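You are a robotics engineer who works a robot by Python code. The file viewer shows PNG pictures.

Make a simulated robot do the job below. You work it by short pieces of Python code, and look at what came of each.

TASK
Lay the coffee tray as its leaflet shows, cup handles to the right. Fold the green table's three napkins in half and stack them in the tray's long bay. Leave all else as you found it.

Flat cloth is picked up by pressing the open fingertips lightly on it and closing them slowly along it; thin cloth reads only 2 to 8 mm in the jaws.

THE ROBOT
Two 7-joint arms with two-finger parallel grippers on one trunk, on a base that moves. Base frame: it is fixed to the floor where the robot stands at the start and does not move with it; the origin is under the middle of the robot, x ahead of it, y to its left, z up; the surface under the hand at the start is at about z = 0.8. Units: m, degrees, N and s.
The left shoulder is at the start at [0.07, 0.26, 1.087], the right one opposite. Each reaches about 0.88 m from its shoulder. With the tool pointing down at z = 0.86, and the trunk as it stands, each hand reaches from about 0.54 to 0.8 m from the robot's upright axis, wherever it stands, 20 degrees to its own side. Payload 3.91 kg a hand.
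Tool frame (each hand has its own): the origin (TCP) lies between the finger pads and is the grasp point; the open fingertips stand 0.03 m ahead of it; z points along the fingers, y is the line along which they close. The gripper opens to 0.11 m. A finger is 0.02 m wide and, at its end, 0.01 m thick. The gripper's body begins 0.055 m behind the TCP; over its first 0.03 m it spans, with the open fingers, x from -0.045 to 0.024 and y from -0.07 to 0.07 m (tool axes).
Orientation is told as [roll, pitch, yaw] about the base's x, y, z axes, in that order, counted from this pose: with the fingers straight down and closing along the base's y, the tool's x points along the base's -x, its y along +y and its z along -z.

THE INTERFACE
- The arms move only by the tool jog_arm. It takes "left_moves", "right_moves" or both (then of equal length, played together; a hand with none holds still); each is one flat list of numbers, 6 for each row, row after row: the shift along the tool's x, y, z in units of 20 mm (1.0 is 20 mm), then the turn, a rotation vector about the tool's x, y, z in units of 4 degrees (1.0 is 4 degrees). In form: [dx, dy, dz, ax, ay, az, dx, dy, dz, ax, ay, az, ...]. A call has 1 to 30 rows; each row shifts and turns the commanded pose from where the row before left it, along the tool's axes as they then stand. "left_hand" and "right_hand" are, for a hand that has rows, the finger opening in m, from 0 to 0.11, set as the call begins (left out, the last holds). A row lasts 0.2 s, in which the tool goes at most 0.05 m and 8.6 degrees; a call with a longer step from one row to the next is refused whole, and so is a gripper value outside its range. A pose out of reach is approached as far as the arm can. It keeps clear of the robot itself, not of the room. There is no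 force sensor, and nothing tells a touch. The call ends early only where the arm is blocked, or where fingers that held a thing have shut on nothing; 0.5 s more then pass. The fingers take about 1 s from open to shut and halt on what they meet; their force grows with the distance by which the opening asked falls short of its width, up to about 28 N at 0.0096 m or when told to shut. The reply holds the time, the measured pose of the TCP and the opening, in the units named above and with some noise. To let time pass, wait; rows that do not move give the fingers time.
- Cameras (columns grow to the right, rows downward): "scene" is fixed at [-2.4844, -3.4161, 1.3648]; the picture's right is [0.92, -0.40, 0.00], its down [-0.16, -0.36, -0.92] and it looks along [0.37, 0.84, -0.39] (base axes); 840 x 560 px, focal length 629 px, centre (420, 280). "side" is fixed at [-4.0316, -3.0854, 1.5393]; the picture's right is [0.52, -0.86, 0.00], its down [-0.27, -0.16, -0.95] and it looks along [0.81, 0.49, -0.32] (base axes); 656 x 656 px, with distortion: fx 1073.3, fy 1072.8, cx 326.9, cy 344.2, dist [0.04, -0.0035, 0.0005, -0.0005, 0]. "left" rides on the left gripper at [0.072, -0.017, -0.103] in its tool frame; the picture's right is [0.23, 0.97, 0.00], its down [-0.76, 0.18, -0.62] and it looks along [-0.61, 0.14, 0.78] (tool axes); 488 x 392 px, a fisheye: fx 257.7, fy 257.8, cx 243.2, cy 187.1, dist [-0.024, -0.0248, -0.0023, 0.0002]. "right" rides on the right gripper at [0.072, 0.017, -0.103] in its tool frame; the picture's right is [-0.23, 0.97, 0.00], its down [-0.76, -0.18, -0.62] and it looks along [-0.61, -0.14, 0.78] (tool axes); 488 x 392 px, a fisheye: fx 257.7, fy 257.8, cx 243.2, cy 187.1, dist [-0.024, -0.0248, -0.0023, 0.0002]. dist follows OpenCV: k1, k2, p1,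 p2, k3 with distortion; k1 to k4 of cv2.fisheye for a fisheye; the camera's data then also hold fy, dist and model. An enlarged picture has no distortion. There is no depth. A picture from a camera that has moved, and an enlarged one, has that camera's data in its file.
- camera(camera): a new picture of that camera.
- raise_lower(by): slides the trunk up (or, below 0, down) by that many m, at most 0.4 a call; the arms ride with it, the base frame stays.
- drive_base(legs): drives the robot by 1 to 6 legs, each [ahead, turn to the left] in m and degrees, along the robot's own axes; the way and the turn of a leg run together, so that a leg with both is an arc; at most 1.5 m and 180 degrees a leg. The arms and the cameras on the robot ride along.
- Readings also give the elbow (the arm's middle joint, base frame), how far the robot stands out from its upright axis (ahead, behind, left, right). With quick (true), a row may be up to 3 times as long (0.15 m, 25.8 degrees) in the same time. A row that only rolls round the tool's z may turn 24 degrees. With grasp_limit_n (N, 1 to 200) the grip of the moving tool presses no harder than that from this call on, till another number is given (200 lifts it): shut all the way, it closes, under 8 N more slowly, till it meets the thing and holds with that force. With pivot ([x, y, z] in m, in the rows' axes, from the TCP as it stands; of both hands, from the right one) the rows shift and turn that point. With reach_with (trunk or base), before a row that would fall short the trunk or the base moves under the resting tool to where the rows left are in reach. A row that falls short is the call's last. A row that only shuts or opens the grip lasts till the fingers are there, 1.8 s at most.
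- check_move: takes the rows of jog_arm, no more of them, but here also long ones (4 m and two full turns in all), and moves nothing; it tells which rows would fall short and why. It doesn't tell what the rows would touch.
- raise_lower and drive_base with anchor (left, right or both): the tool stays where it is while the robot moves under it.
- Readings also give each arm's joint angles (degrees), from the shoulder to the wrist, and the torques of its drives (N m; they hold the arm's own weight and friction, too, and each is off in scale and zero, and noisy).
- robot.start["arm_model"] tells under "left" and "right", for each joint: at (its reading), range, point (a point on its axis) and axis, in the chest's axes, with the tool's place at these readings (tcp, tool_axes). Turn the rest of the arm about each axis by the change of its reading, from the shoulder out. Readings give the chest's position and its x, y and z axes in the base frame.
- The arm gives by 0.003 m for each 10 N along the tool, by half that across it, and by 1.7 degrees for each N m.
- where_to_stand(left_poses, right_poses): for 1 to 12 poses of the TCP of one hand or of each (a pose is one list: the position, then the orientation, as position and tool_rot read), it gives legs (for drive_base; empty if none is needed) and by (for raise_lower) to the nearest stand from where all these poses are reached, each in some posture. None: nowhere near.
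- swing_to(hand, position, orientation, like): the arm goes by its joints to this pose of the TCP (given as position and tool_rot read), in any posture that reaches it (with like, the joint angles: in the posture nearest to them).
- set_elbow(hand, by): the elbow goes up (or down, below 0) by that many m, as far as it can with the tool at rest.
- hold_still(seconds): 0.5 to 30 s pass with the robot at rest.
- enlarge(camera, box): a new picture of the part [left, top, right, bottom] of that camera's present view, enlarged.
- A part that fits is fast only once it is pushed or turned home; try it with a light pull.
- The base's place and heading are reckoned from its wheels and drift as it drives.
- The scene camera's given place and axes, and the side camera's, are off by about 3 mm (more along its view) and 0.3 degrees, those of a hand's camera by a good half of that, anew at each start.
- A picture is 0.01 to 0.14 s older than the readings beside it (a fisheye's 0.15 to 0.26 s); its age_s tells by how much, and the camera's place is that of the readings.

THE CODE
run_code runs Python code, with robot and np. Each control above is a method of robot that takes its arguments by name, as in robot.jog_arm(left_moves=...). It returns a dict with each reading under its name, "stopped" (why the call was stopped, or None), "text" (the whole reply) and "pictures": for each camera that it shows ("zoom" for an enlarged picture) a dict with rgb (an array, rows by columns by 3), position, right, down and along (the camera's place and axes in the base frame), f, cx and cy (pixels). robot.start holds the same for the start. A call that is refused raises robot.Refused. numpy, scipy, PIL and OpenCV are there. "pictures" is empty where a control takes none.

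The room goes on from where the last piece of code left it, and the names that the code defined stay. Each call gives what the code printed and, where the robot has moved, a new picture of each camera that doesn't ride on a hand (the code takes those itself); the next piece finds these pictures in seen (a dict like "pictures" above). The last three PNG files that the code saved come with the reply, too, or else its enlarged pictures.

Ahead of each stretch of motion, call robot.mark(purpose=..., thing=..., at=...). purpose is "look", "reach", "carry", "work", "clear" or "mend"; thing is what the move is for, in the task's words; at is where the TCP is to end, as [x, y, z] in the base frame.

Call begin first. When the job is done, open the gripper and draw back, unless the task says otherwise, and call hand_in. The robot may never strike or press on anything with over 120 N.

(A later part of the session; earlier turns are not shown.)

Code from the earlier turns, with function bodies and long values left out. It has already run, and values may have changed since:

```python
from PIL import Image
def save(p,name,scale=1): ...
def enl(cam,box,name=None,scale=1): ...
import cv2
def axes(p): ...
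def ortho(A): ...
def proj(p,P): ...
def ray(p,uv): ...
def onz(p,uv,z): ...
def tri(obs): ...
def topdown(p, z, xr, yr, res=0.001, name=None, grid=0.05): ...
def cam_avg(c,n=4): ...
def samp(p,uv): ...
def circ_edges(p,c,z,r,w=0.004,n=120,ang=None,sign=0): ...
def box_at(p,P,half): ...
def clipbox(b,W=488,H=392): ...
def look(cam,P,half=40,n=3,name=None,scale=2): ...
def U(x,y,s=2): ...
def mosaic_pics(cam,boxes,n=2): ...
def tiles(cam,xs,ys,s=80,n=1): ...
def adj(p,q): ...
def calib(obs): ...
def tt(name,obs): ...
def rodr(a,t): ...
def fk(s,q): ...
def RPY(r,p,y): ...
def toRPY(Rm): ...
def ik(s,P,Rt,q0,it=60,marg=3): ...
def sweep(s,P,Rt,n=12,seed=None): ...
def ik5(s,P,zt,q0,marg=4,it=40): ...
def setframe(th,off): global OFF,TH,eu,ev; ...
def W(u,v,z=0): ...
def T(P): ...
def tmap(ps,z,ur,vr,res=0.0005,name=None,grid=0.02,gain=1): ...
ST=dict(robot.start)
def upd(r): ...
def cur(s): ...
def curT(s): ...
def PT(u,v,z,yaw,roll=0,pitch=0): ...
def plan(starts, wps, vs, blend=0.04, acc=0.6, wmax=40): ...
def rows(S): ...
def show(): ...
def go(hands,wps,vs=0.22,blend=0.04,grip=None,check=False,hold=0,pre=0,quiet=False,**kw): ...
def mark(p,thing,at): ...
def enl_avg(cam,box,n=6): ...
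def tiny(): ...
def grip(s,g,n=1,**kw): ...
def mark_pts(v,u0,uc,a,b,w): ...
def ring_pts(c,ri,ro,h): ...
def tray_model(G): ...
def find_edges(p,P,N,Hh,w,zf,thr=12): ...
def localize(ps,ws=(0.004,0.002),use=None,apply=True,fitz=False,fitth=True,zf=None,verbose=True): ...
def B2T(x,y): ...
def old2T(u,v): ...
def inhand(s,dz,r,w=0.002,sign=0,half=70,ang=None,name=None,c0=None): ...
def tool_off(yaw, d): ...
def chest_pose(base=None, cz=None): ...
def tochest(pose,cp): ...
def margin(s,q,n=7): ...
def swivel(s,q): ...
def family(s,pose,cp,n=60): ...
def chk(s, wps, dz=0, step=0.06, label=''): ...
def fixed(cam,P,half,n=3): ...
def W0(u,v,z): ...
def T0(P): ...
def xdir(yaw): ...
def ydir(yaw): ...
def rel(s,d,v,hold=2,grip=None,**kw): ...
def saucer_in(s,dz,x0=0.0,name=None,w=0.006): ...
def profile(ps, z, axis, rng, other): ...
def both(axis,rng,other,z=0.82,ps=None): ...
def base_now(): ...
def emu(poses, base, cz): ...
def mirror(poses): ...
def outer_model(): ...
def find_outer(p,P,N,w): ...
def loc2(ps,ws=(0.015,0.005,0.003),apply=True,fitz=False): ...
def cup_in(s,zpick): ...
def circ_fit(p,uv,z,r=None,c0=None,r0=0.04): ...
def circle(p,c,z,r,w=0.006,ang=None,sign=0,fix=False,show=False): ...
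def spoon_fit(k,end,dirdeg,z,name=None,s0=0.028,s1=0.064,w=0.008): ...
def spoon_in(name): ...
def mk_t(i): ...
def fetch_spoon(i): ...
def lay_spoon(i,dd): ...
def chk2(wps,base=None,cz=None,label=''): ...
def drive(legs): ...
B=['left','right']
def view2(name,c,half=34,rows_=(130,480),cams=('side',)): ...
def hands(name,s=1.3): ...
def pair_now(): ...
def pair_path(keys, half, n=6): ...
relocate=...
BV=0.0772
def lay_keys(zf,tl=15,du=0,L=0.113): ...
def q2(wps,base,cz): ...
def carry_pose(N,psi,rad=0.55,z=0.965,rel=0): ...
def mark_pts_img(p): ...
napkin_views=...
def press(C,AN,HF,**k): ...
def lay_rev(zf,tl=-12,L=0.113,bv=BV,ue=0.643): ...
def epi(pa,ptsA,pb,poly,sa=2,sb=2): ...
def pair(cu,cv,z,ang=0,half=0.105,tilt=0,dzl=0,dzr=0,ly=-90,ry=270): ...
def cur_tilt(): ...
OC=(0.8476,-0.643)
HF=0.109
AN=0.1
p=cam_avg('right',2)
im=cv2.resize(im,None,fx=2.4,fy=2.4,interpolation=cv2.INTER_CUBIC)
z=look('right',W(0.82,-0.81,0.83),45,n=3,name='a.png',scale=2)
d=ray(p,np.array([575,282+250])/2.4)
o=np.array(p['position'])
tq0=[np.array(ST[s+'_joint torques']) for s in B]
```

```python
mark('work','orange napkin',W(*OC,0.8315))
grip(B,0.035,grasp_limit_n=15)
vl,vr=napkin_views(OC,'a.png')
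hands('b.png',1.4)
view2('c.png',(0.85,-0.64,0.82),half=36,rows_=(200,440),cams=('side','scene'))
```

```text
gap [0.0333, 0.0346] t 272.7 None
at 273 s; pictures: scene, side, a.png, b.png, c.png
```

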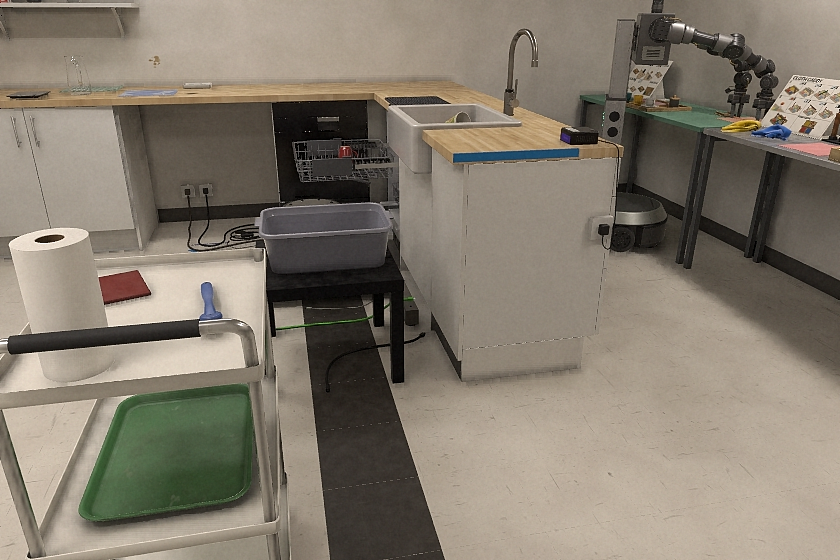

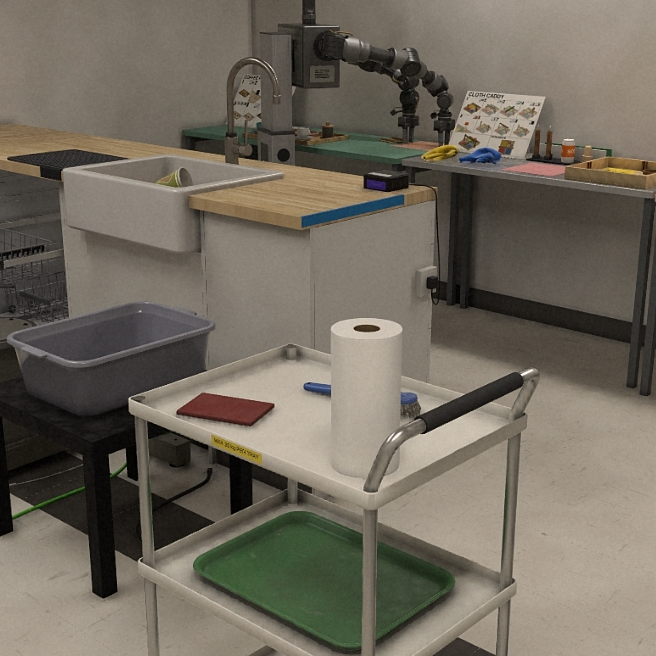

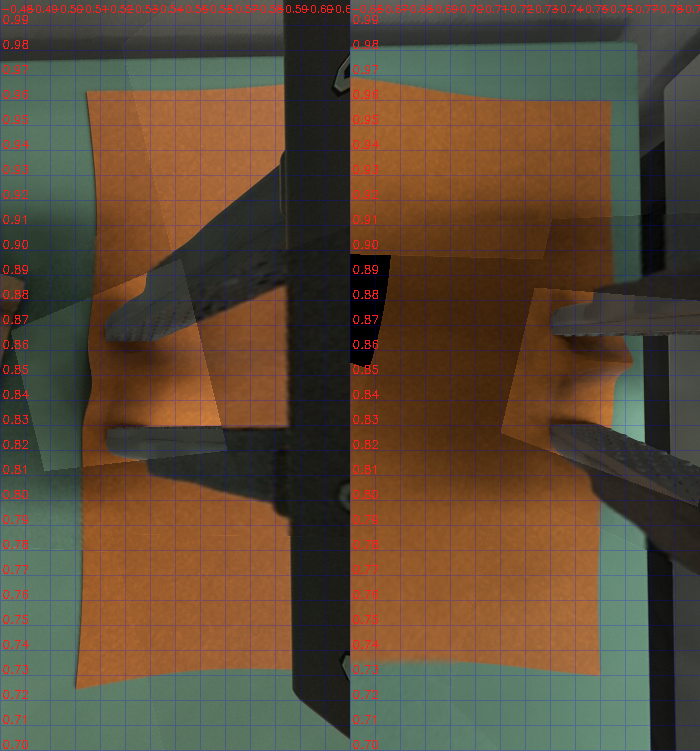

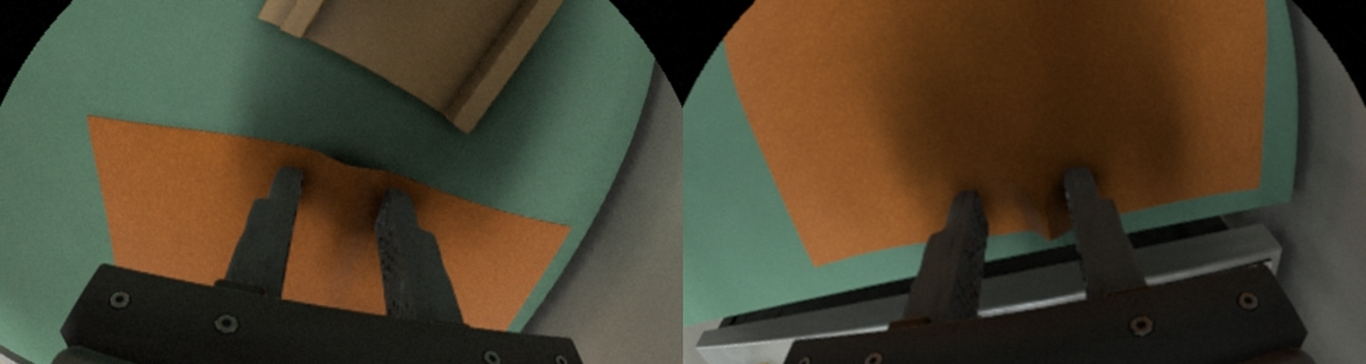

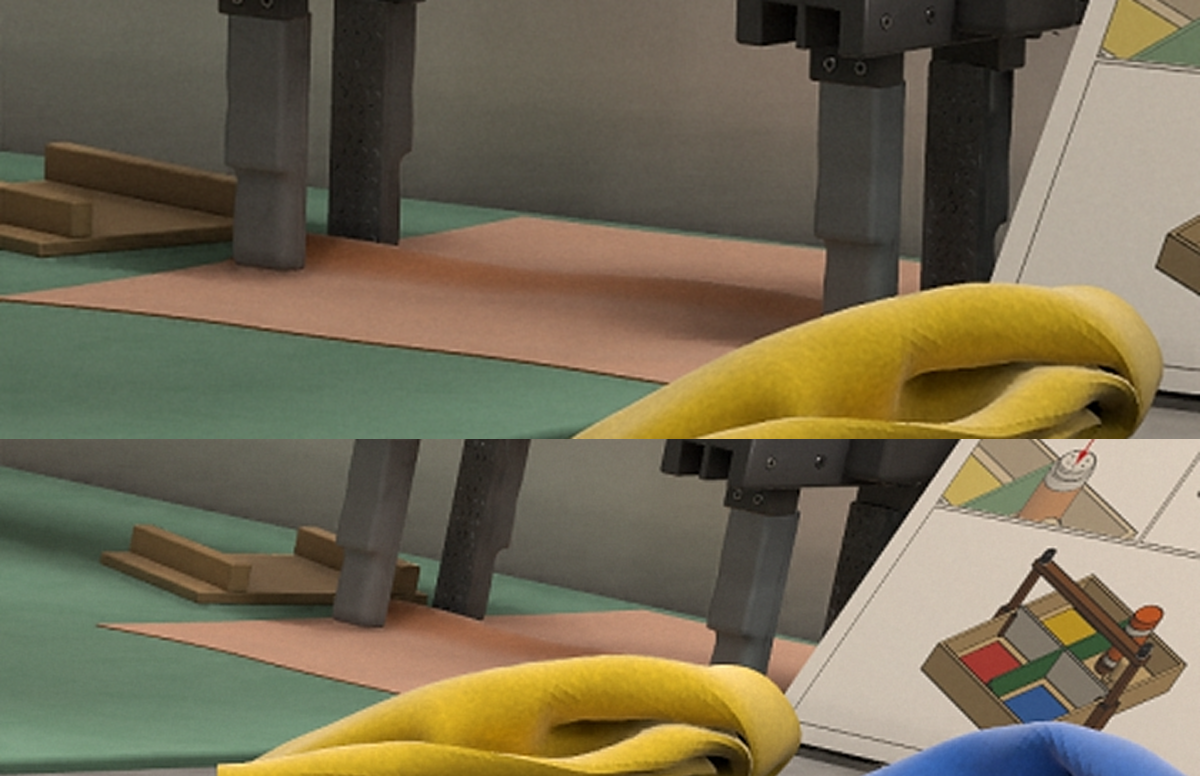

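```python
z=look('right',W(0.849,-0.758,0.806),45,n=3,name='a.png',scale=1.5)
z=look('left',W(0.847,-0.525,0.806),45,n=3,name='b.png',scale=1.5)
a=np.array(Image.open('a.png')); b=np.array(Image.open('b.png')); Image.fromarray(np.hstack([b,a])).save('a.png'); show()
```

```text
left T [  0.8469  -0.5343   0.8315   0.       0.1    -89.505 ] gap 0.0333 q [79.0, -9.7, -116.6, 50.0, -64.1, 6.9, 89.7]
right T [  0.8472  -0.7515   0.832    0.1      0.2    269.795 ] gap 0.0346 q [82.2, 0.7, -138.6, 38.3, -48.9, 30.1, -152.7]
t 272.7 base [0.2744, -0.3443, -36.9] chest z 1.2796 stopped None
at 273 s; pictures: b.png, a.png
```

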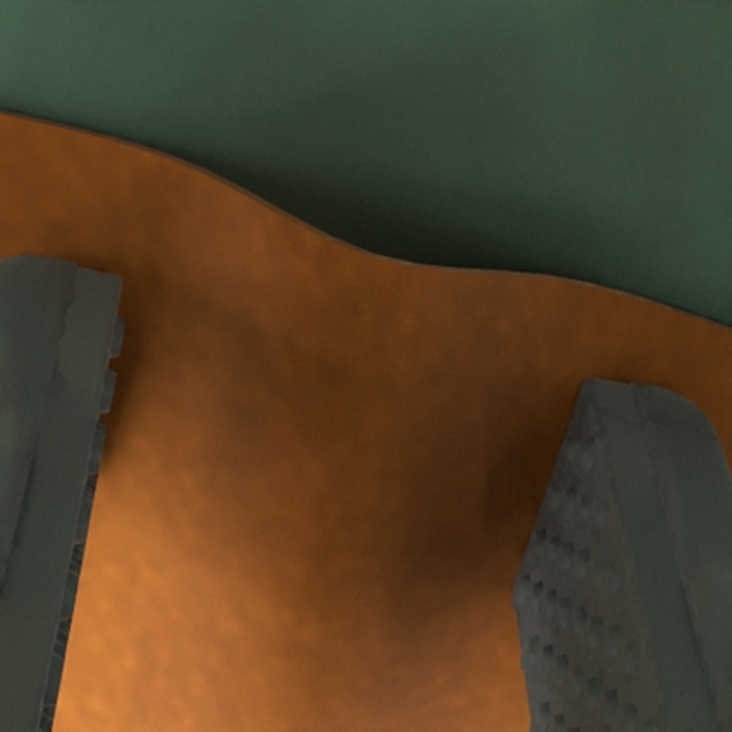

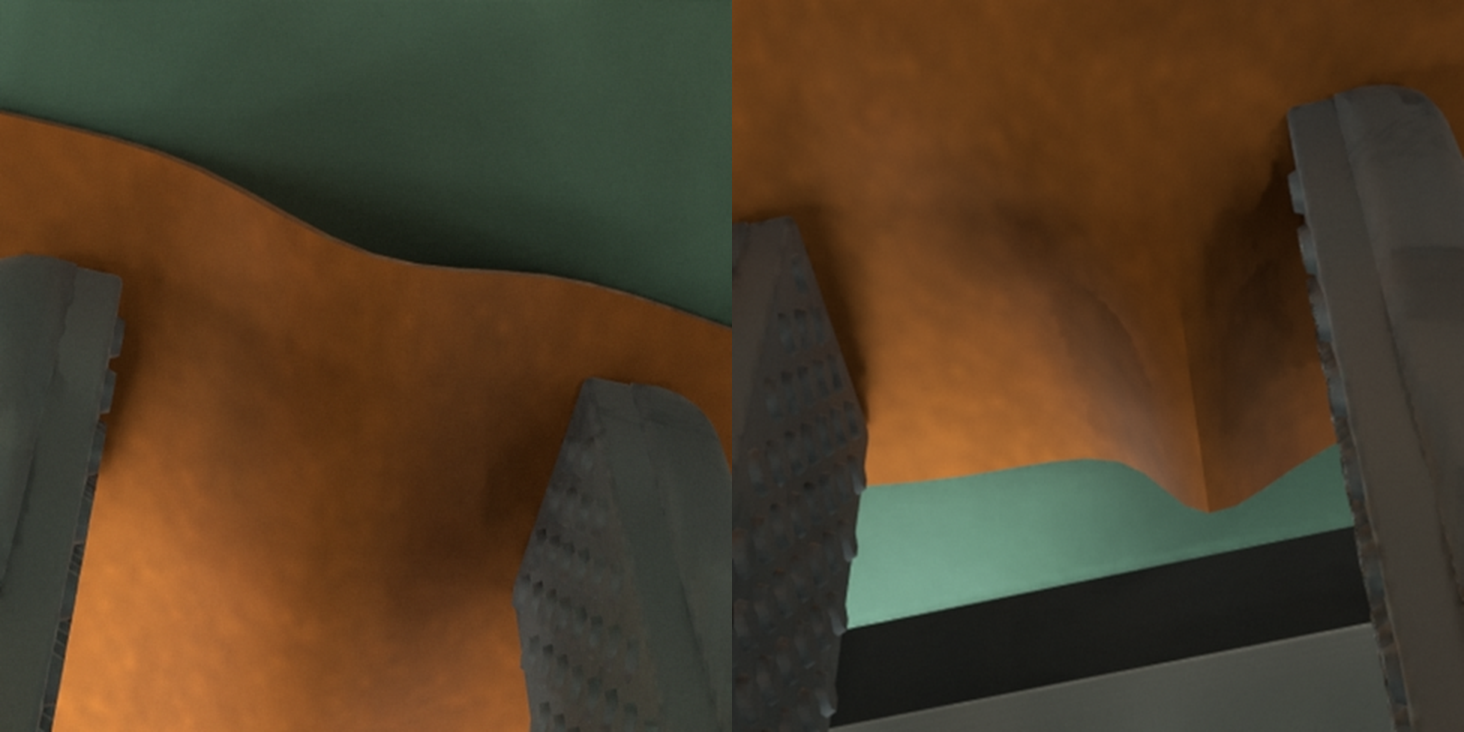

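```python
grip(B,0.0)
show()
vl,vr=napkin_views(OC,'a.png')
z=look('right',W(0.849,-0.758,0.806),45,n=3,name='b.png',scale=1.3); a=np.array(Image.open('b.png'))
z=look('left',W(0.847,-0.525,0.806),45,n=3,name='b.png',scale=1.3); b=np.array(Image.open('b.png')); Image.fromarray(np.hstack([b,a])).save('b.png')
view2('c.png',(0.85,-0.64,0.82),half=36,rows_=(200,440),cams=('side','scene'))
```

```text
gap [0.0022, 0.0022] t 275.1 None
left T [  0.8469  -0.5341   0.8315  -0.4      0.     -89.605 ] gap 0.0022 q [78.9, -9.6, -116.5, 49.8, -64.0, 7.3, 89.4]
right T [  0.8475  -0.7503   0.8321  -0.3      0.5    270.095 ] gap 0.0022 q [82.0, 0.3, -139.1, 37.3, -48.9, 31.4, -153.1]
t 275.1 base [0.2743, -0.3443, -36.9] chest z 1.2796 stopped None
at 275 s; pictures: scene, side, a.png, b.png, c.png
```

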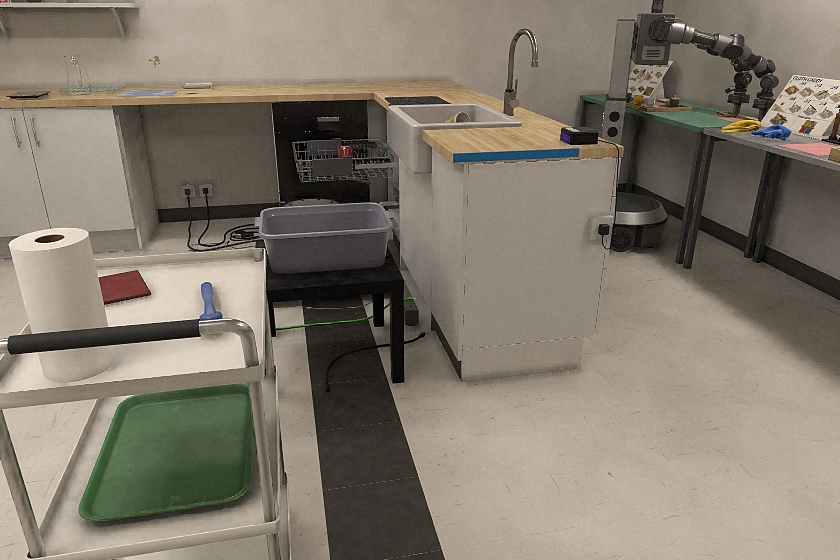

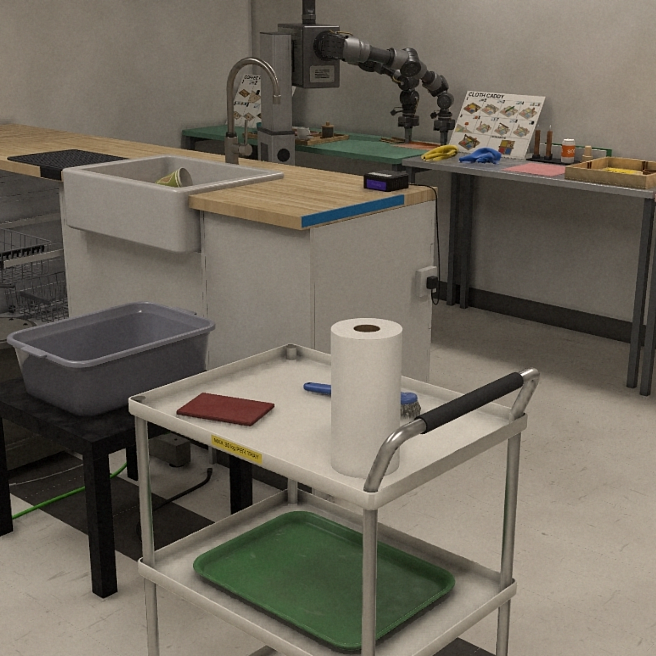

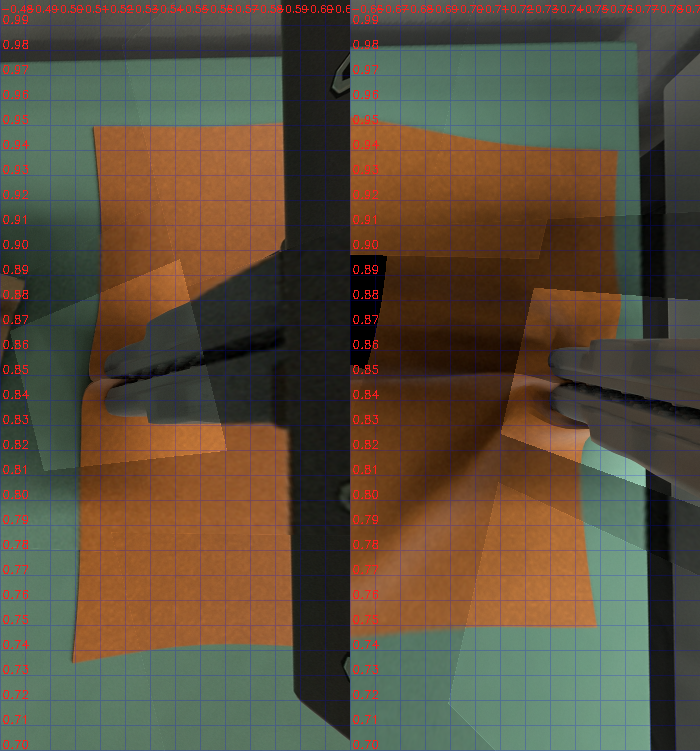

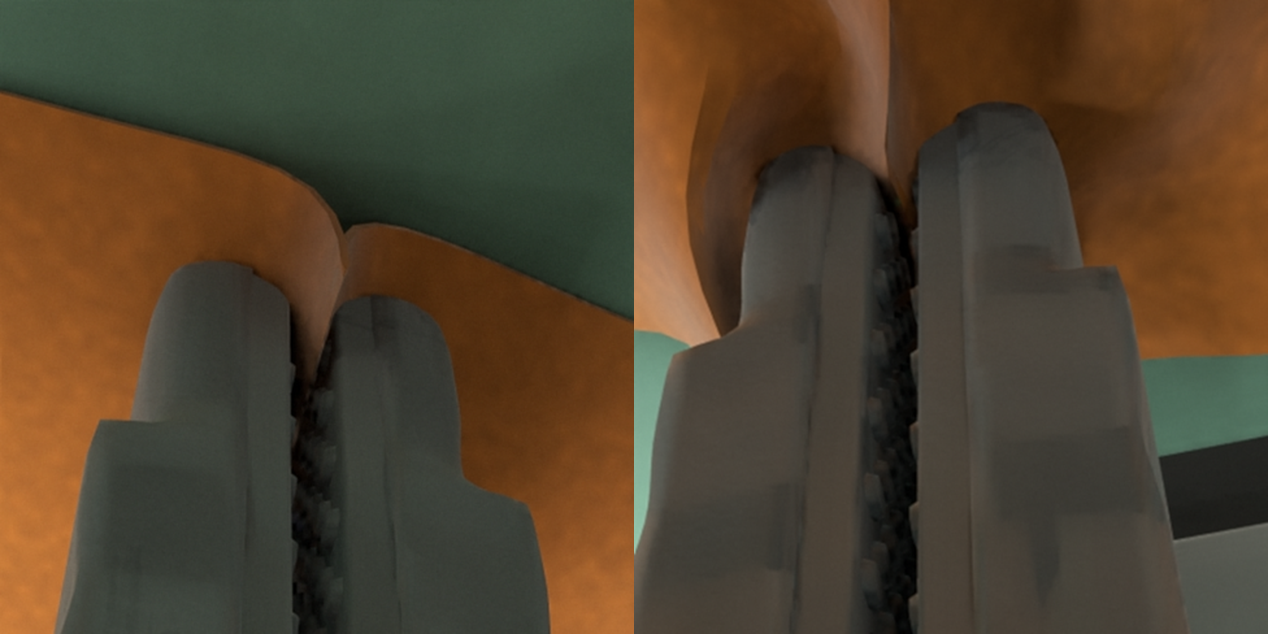

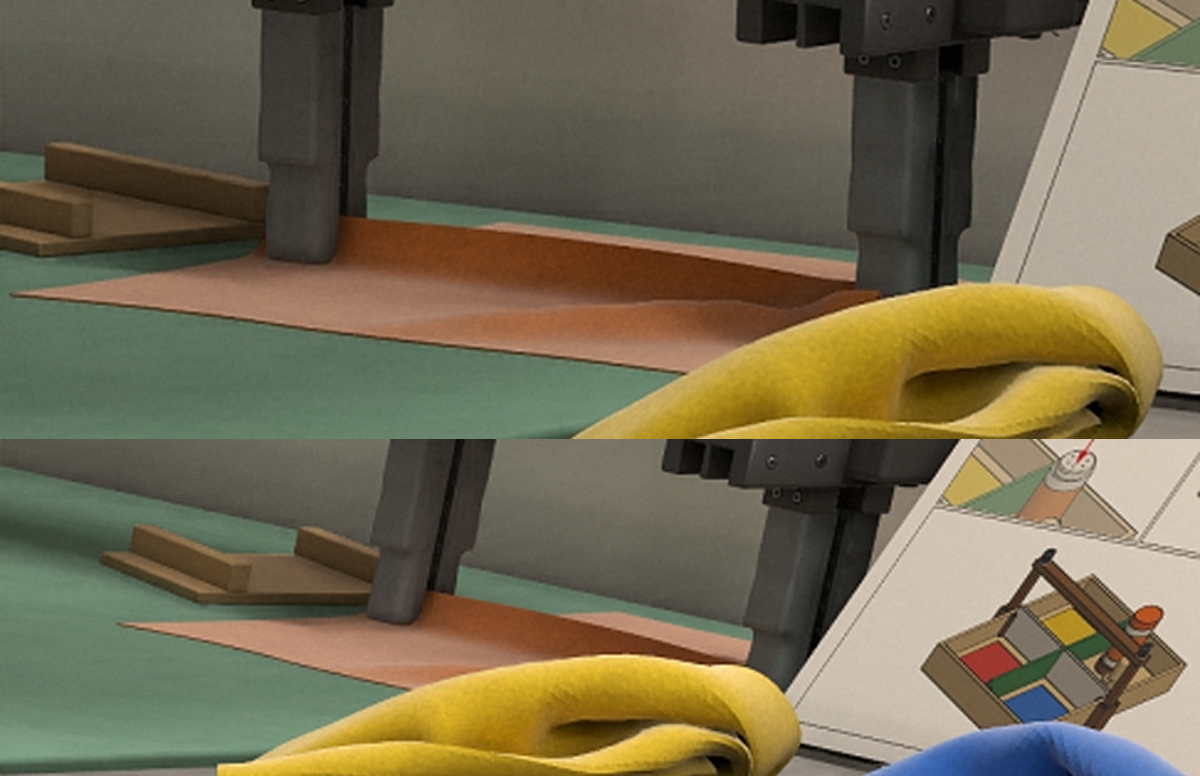

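```python
p0=pair_now(); print(p0); HF=0.1082
N=np.array(base_now()[:2]); psi=base_now()[2]; a=np.radians(psi)
cp=(N[0]+0.505*np.cos(a),N[1]+0.505*np.sin(a))
mark('carry','orange napkin',W(0.69,BV,0.86))
keys=[(0.847,-0.642,0.86,0,0),(0.843,-0.636,0.935,0,0),(cp[0],cp[1],0.975,psi+8,0)]
w=pair_path(keys,HF); print(len(w),cp)
r=go(B,w,check=True)
if 'every row' in r['text']:
    go(B,w,vs=[0.06,0.09]+[0.12]*(len(w)-2),blend=0.02,hold=3)
    p=pair_now(); print(p)
    view2('c.png',(p[0],p[1],0.915),half=40,rows_=(130,520),cams=('side','scene'))
    hands('a.png',1.4)
```

```text
[ 0.847  -0.6421  0.8018  0.1601  0.108 ]
5 (np.float64(0.7881755420020335), np.float64(-0.5119238232983121))
9 rows: every row is in reach
left T [   0.8209   -0.4095    1.0041    0.2       0.2    -107.405 ] gap 0.0022 q [103.4, 13.5, -113.0, 104.8, -67.9, 7.5, 98.2]
right T [  0.7558  -0.615    1.0024   0.3     -0.3    252.495 ] gap 0.0022 q [103.5, 12.0, -115.0, 97.6, -66.6, 9.9, -103.2]
t 279.2 base [0.2744, -0.3443, -36.9] chest z 1.2798 stopped None
[  0.7884  -0.5123   0.9733 -17.5546   0.1079]
at 279 s; pictures: scene, side, c.png, a.png
```

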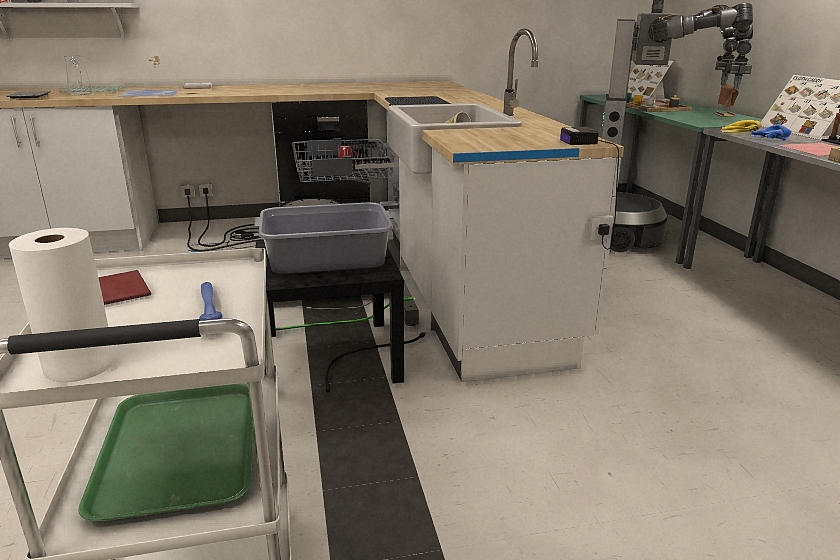

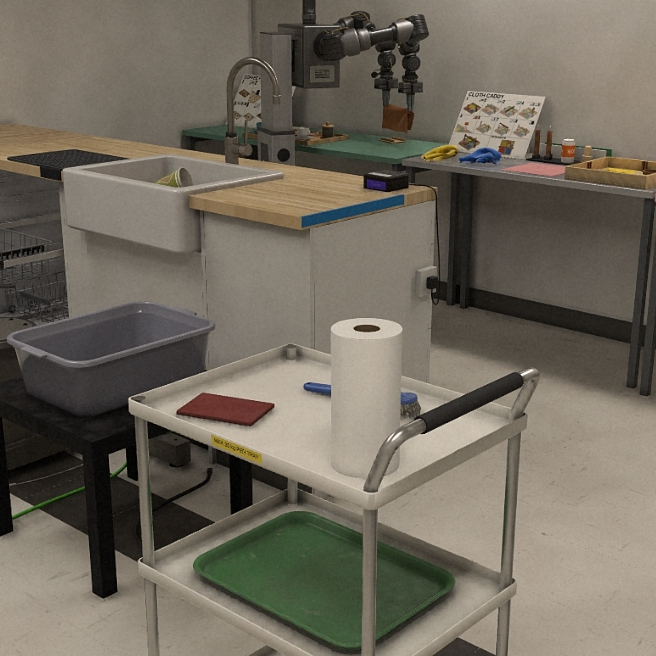

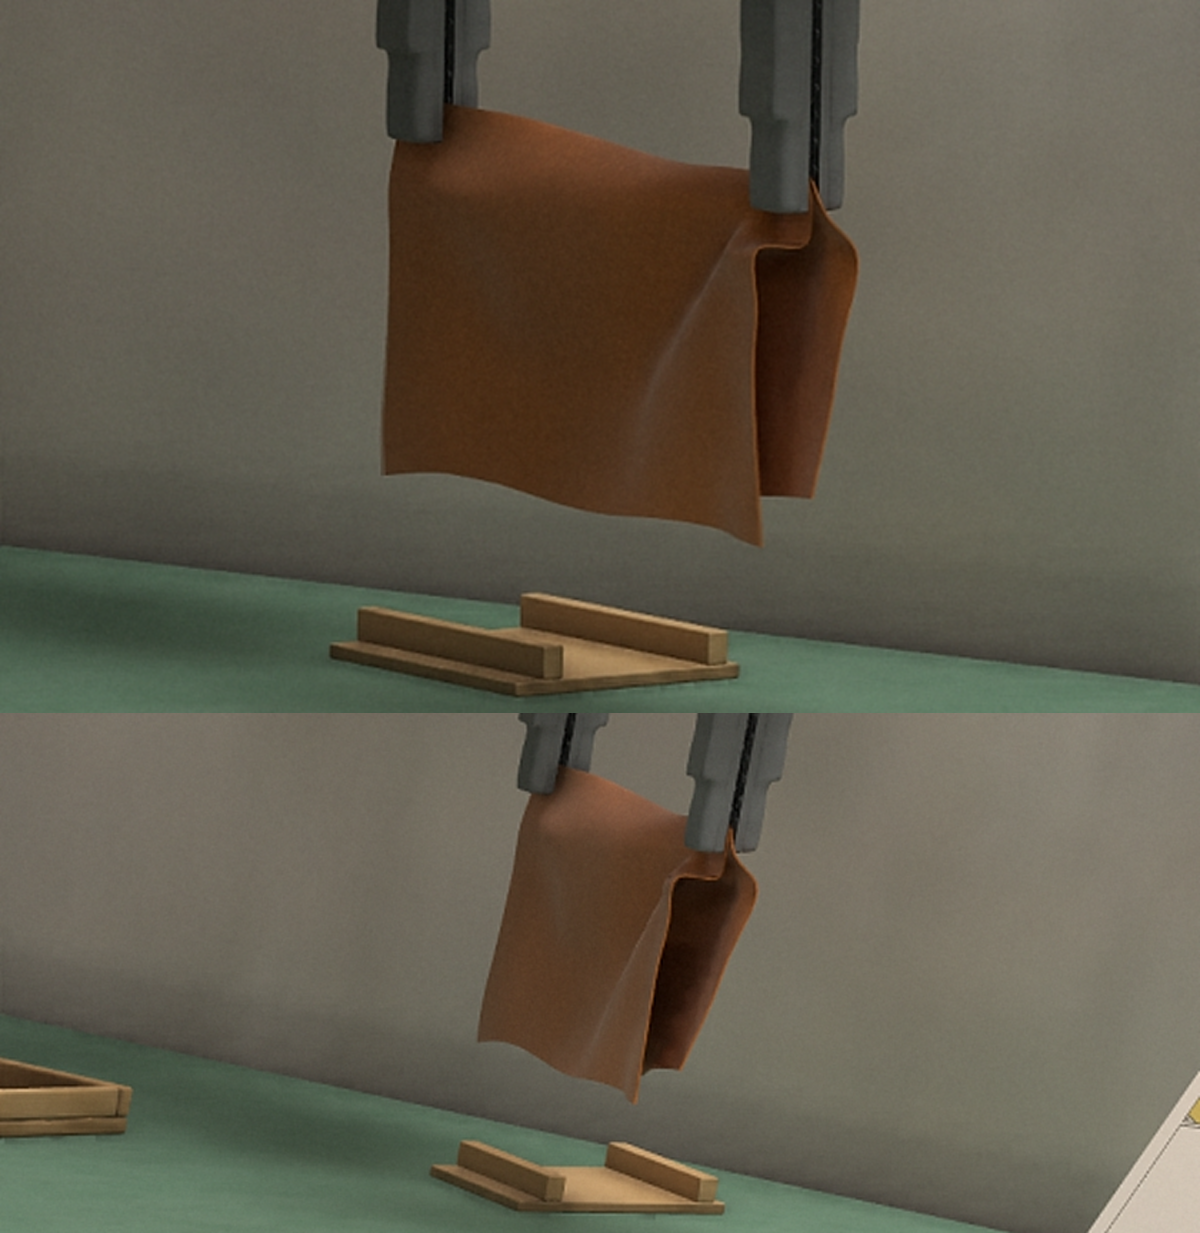

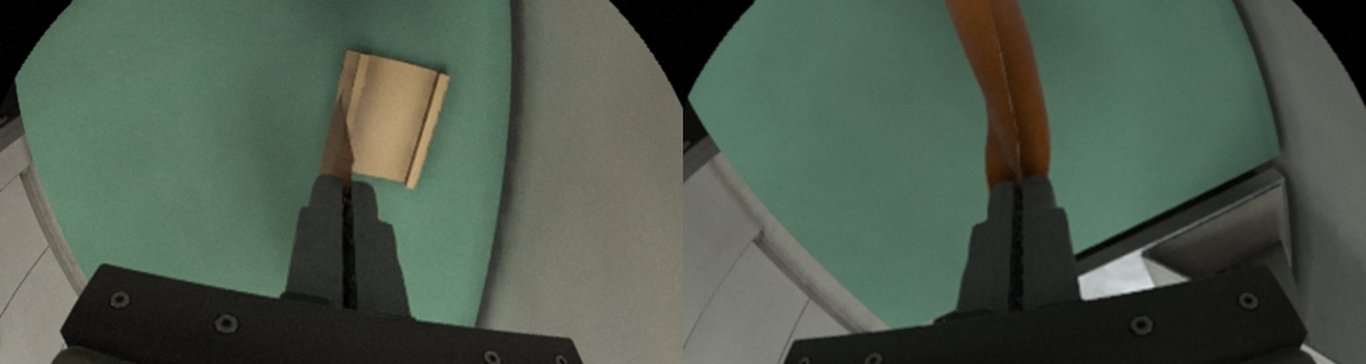

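```python
drive([[0,55]]); show(); print(base_now(),pair_now())
p=pair_now()
view2('c.png',(p[0],p[1],0.915),half=40,rows_=(130,520),cams=('side','scene'))
hands('a.png',1.4)
vl=[look('left',W(u,v,0.81),50,n=1) for u,v in[(0.76,0.2),(0.68,0.225),(0.52,0.225),(0.47,0.15),(0.77,0.1)]]
vr=[look('right',W(u,v,0.81),50,n=1) for u,v in[(0.77,-0.05),(0.77,0.04),(0.47,-0.05),(0.74,-0.2),(0.5,-0.2)]]
for vv in (vl,vr,vl+vr):
    try: loc2(vv,apply=False)
    except Exception as e: print('fail',e)
```

```text
left T [  0.72     0.0222   1.0041   0.2      0.2    -54.905 ] gap 0.0022 q [103.3, 13.6, -113.0, 104.9, -67.9, 7.4, 98.2]
right T [  0.8439  -0.1547   1.0018   0.3     -0.3    304.895 ] gap 0.0022 q [103.4, 12.0, -115.0, 97.6, -66.6, 9.8, -103.2]
t 282.4 base [0.2758, -0.3463, 15.1] chest z 1.2798 stopped None
(np.float64(0.332709252960141), np.float64(-0.2959495568215301), np.float64(27.01398043153924)) [ 0.7821 -0.0662  0.973  35.0329  0.1081]
loc2: shift [-0.0023  0.0038] dth 0.13 dz 0.0000 n_u 52 n_v 10 med 0.00008
loc2: shift [-0.001   0.0033] dth -0.03 dz 0.0000 n_u 24 n_v 87 med 0.00055
loc2: shift [-0.0021  0.0032] dth 0.17 dz 0.0000 n_u 74 n_v 99 med 0.00029
at 283 s; pictures: scene, side, c.png, a.png
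```

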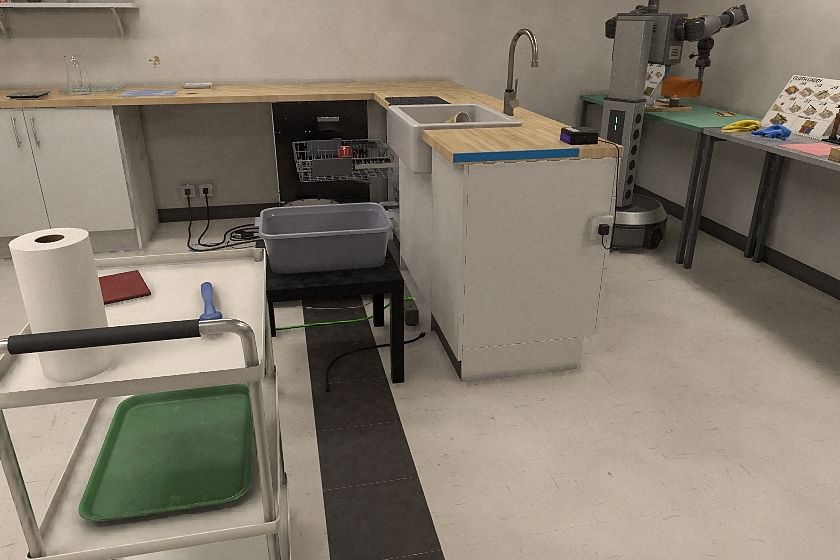

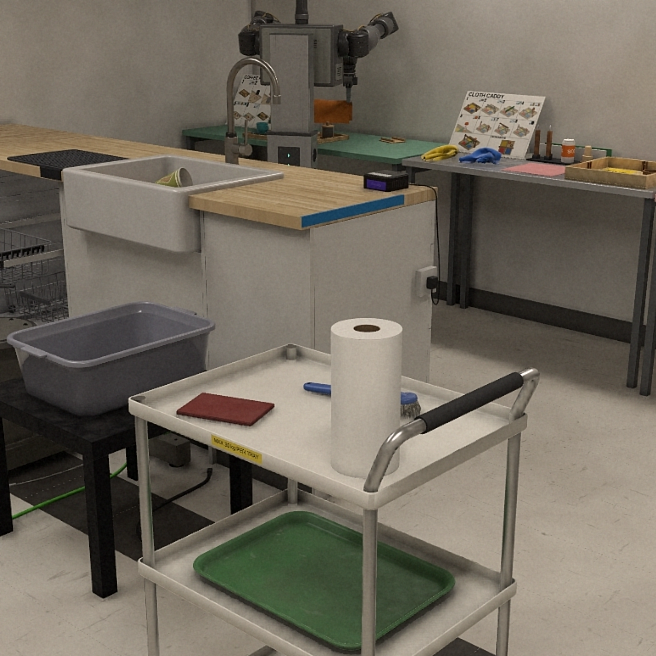

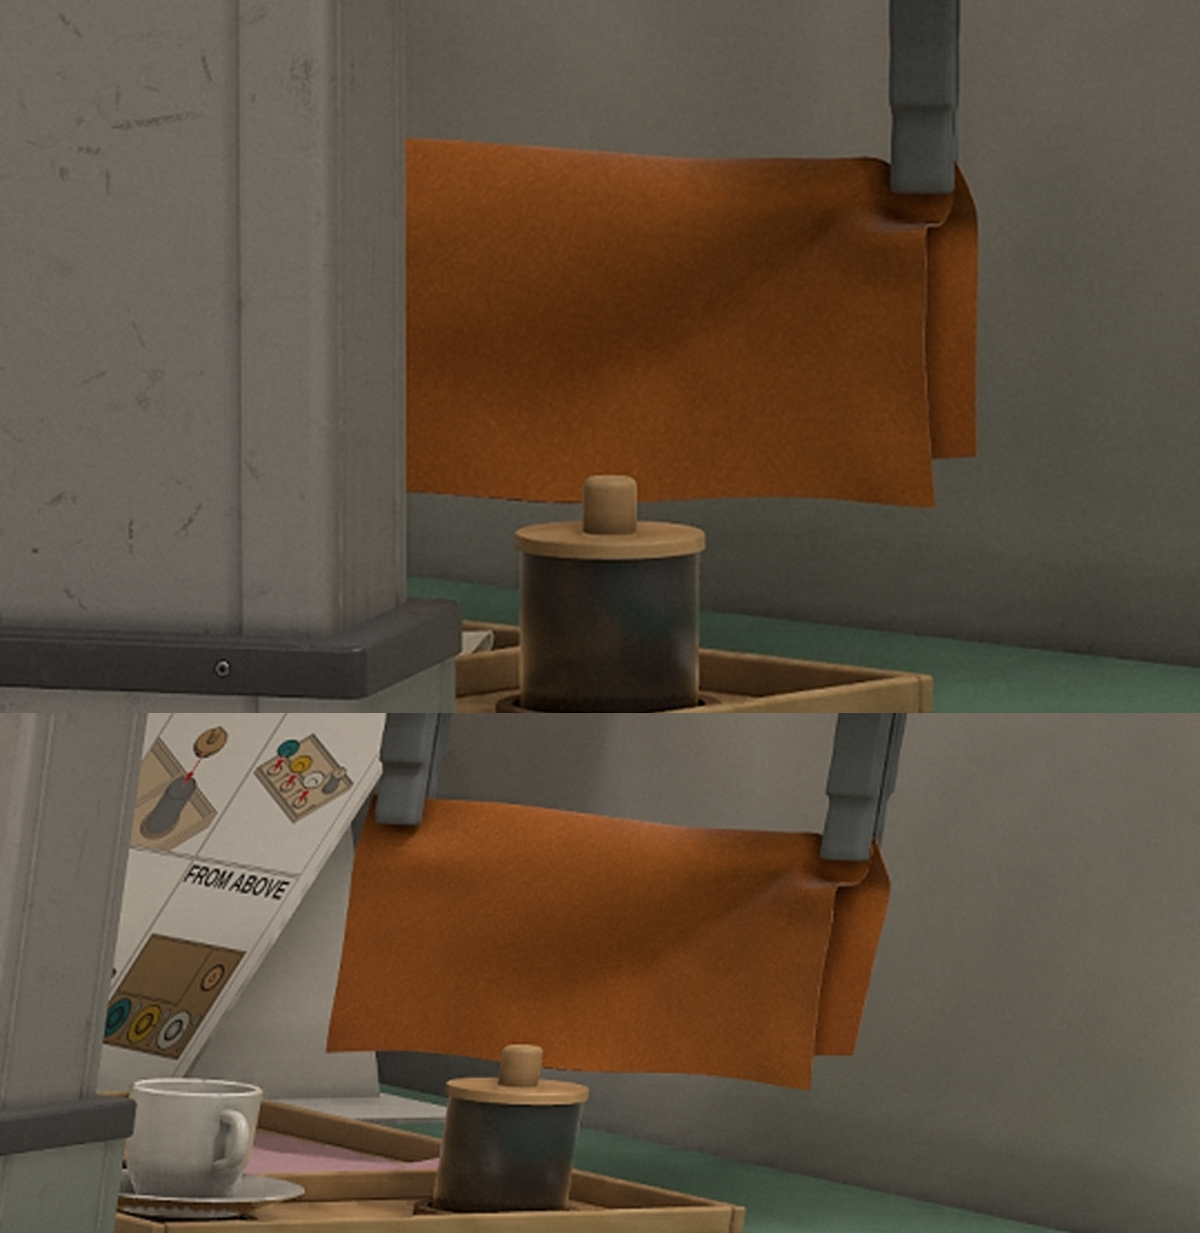

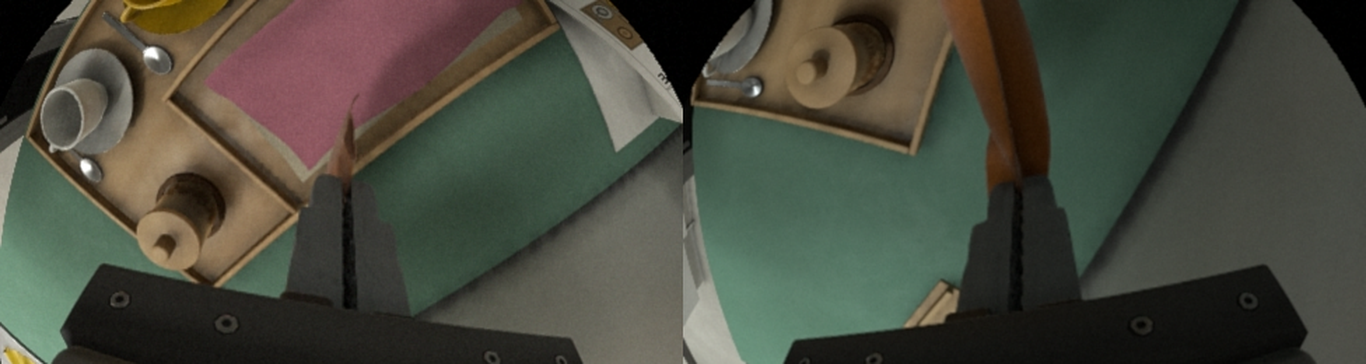

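```python
zf=0.817; h=zf+0.107
kk=[(0.772,BV-0.02,0.962,5,0),(0.777,BV,h+0.020,0,0)]
k2=[(0.776,BV,h+0.002,0,0),(0.742,BV,h-0.014,0,-2),(0.660,BV,zf+0.027,0,-10.5),(0.651,BV,zf+0.017,0,-11.5)]
w=pair_path(kk,HF)
r=go(B,pair_path(kk+k2+[(0.64,BV,zf+0.008,0,-12)],HF),check=True)
if 'every row' in r['text']:
    go(B,w,vs=[0.12]*(len(w)-1)+[0.06],blend=0.015,hold=3)
    hands('a.png',1.4)
    vl,vr=relocate(apply=False)
    view2('c.png',(0.76,BV,0.89),half=40,rows_=(130,520),cams=('scene',))
```

```text
12 rows: every row is in reach
left T [  0.7773   0.1856   0.9742   0.1      0.1    -90.205 ] gap 0.0022 q [101.6, 18.2, -126.2, 75.9, -60.6, 18.2, 31.8]
right T [  0.7768  -0.0311   0.9741   0.       0.     270.095 ] gap 0.0022 q [98.0, -8.3, -113.3, 77.9, -67.5, 12.7, -66.0]
t 286.1 base [0.2758, -0.3463, 15.1] chest z 1.2803 stopped None
loc2: shift [-0.0009  0.0048] dth 0.11 dz 0.0000 n_u 16 n_v 85 med 0.00020
Traceback (most recent call last):
  File "code132", line 9, in <module>
    vl,vr=relocate(apply=False)
          ~~~~~~~~^^^^^^^^^^^^^
  File "code84", line 9, in relocate
    loc2(vl,apply=False); loc2(vr,apply=False); loc2(vl+vr,apply=apply); return vl,vr
                          ~~~~^^^^^^^^^^^^^^^^
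  File "code59", line 29, in loc2
    C=np.array([0.62,0.0]); NN=np.concatenate([o[2] for o in obs])
                               ~~~~~~~~~~~~~~^^^^^^^^^^^^^^^^^^^^^
ValueError: need at least one array to concatenate
at 286 s; pictures: scene, side, a.png
```

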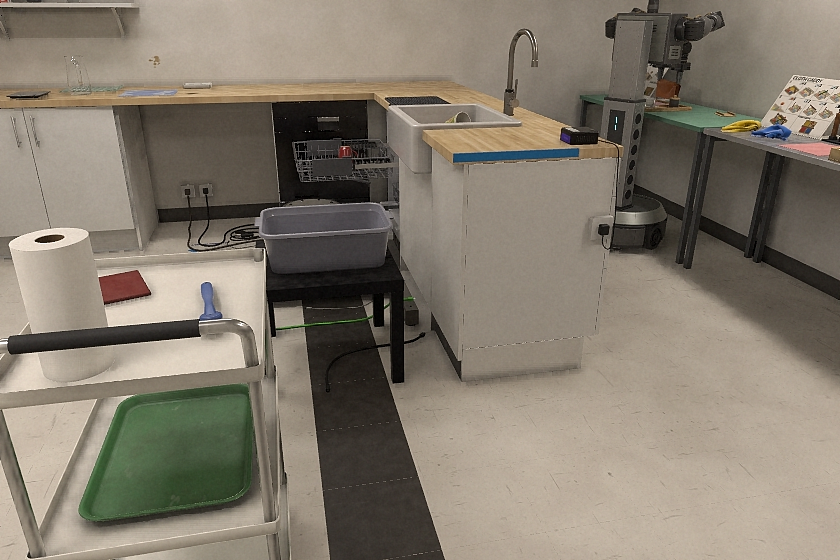

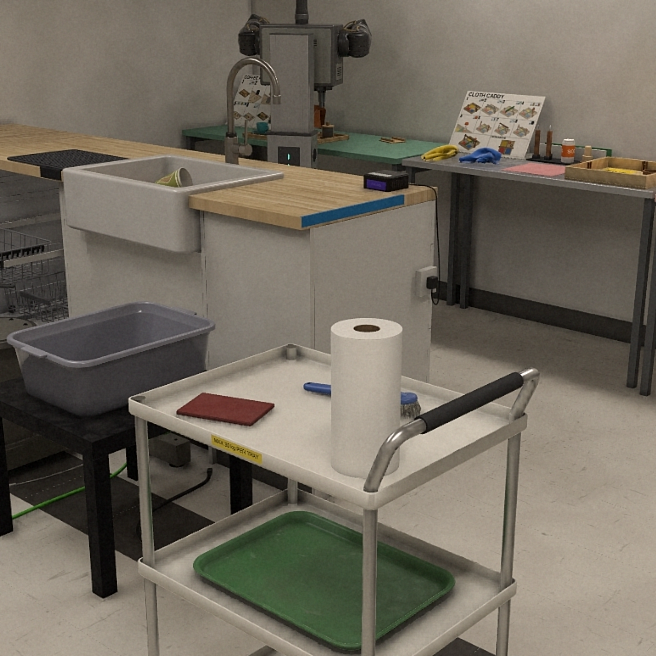

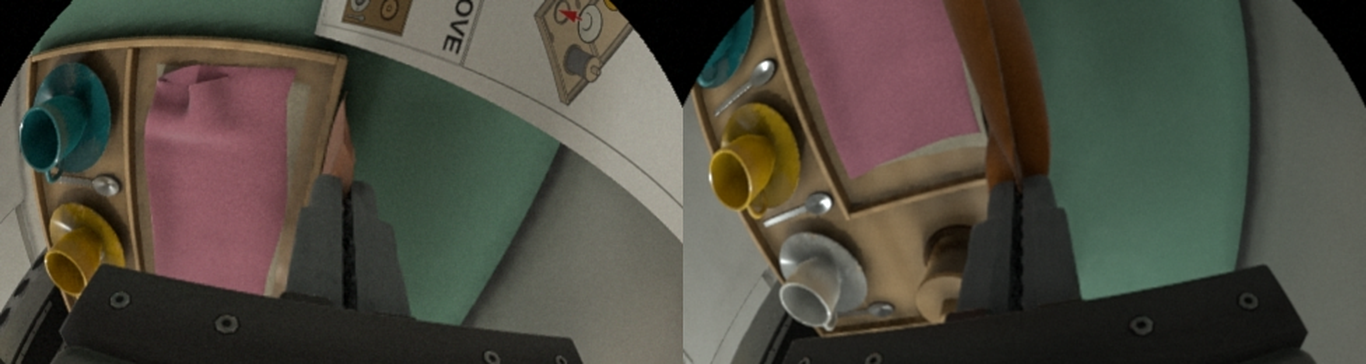

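```python
bv=BV+0.002
k2=[(0.774,bv,h+0.002,0,0),(0.741,bv,h-0.014,0,-2),(0.660,bv,zf+0.027,0,-10.5),(0.651,bv,zf+0.017,0,-11.5)]
w=pair_path(k2,HF)
mark('work','orange napkin',w[-1][:3]/2+w[-1][6:9]/2)
go(B,w,vs=[0.04,0.05,0.065,0.04],blend=[0.006,0.015,0.003,0],hold=2)
def bay_views2(n='b.png',z=0.817):
    vl=[look('left',W(u,v,0.815),70,n=1) for u,v in[(0.64,0.19),(0.73,0.19),(0.72,0.13)]]; vr=[look('right',W(u,v,0.815),70,n=1) for u,v in[(0.64,-0.02),(0.73,-0.03),(0.64,0.05),(0.73,0.05)]]
    tmap(vl+[cam_avg('left',1)],z,(0.58,0.80),(0.10,0.25),res=0.00035,name=n,grid=0.02); a=np.array(Image.open(n))
    tmap(vr+[cam_avg('right',1)],z,(0.58,0.80),(-0.09,0.12),res=0.00035,name=n,grid=0.02); b=np.array(Image.open(n))
    Image.fromarray(np.hstack([a,b])).save(n)
hands('a.png',1.4); bay_views2('b.png')
view2('c.png',(0.69,0.0,0.83),half=22,rows_=(200,420),cams=('side','scene'))
```

```text
left T [  0.6444   0.1865   0.8633  11.1     -0.2    -89.905 ] gap 0.0022 q [89.2, 41.0, -124.5, 106.0, -46.6, -15.8, 33.3]
right T [  0.6457  -0.0286   0.864   11.3     -0.2    269.995 ] gap 0.0022 q [83.4, -23.4, -117.2, 82.2, -72.9, -10.8, -45.6]
t 290.6 base [0.2758, -0.3463, 15.1] chest z 1.2796 stopped None
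at 291 s; pictures: scene, side, a.png, b.png, c.png
```

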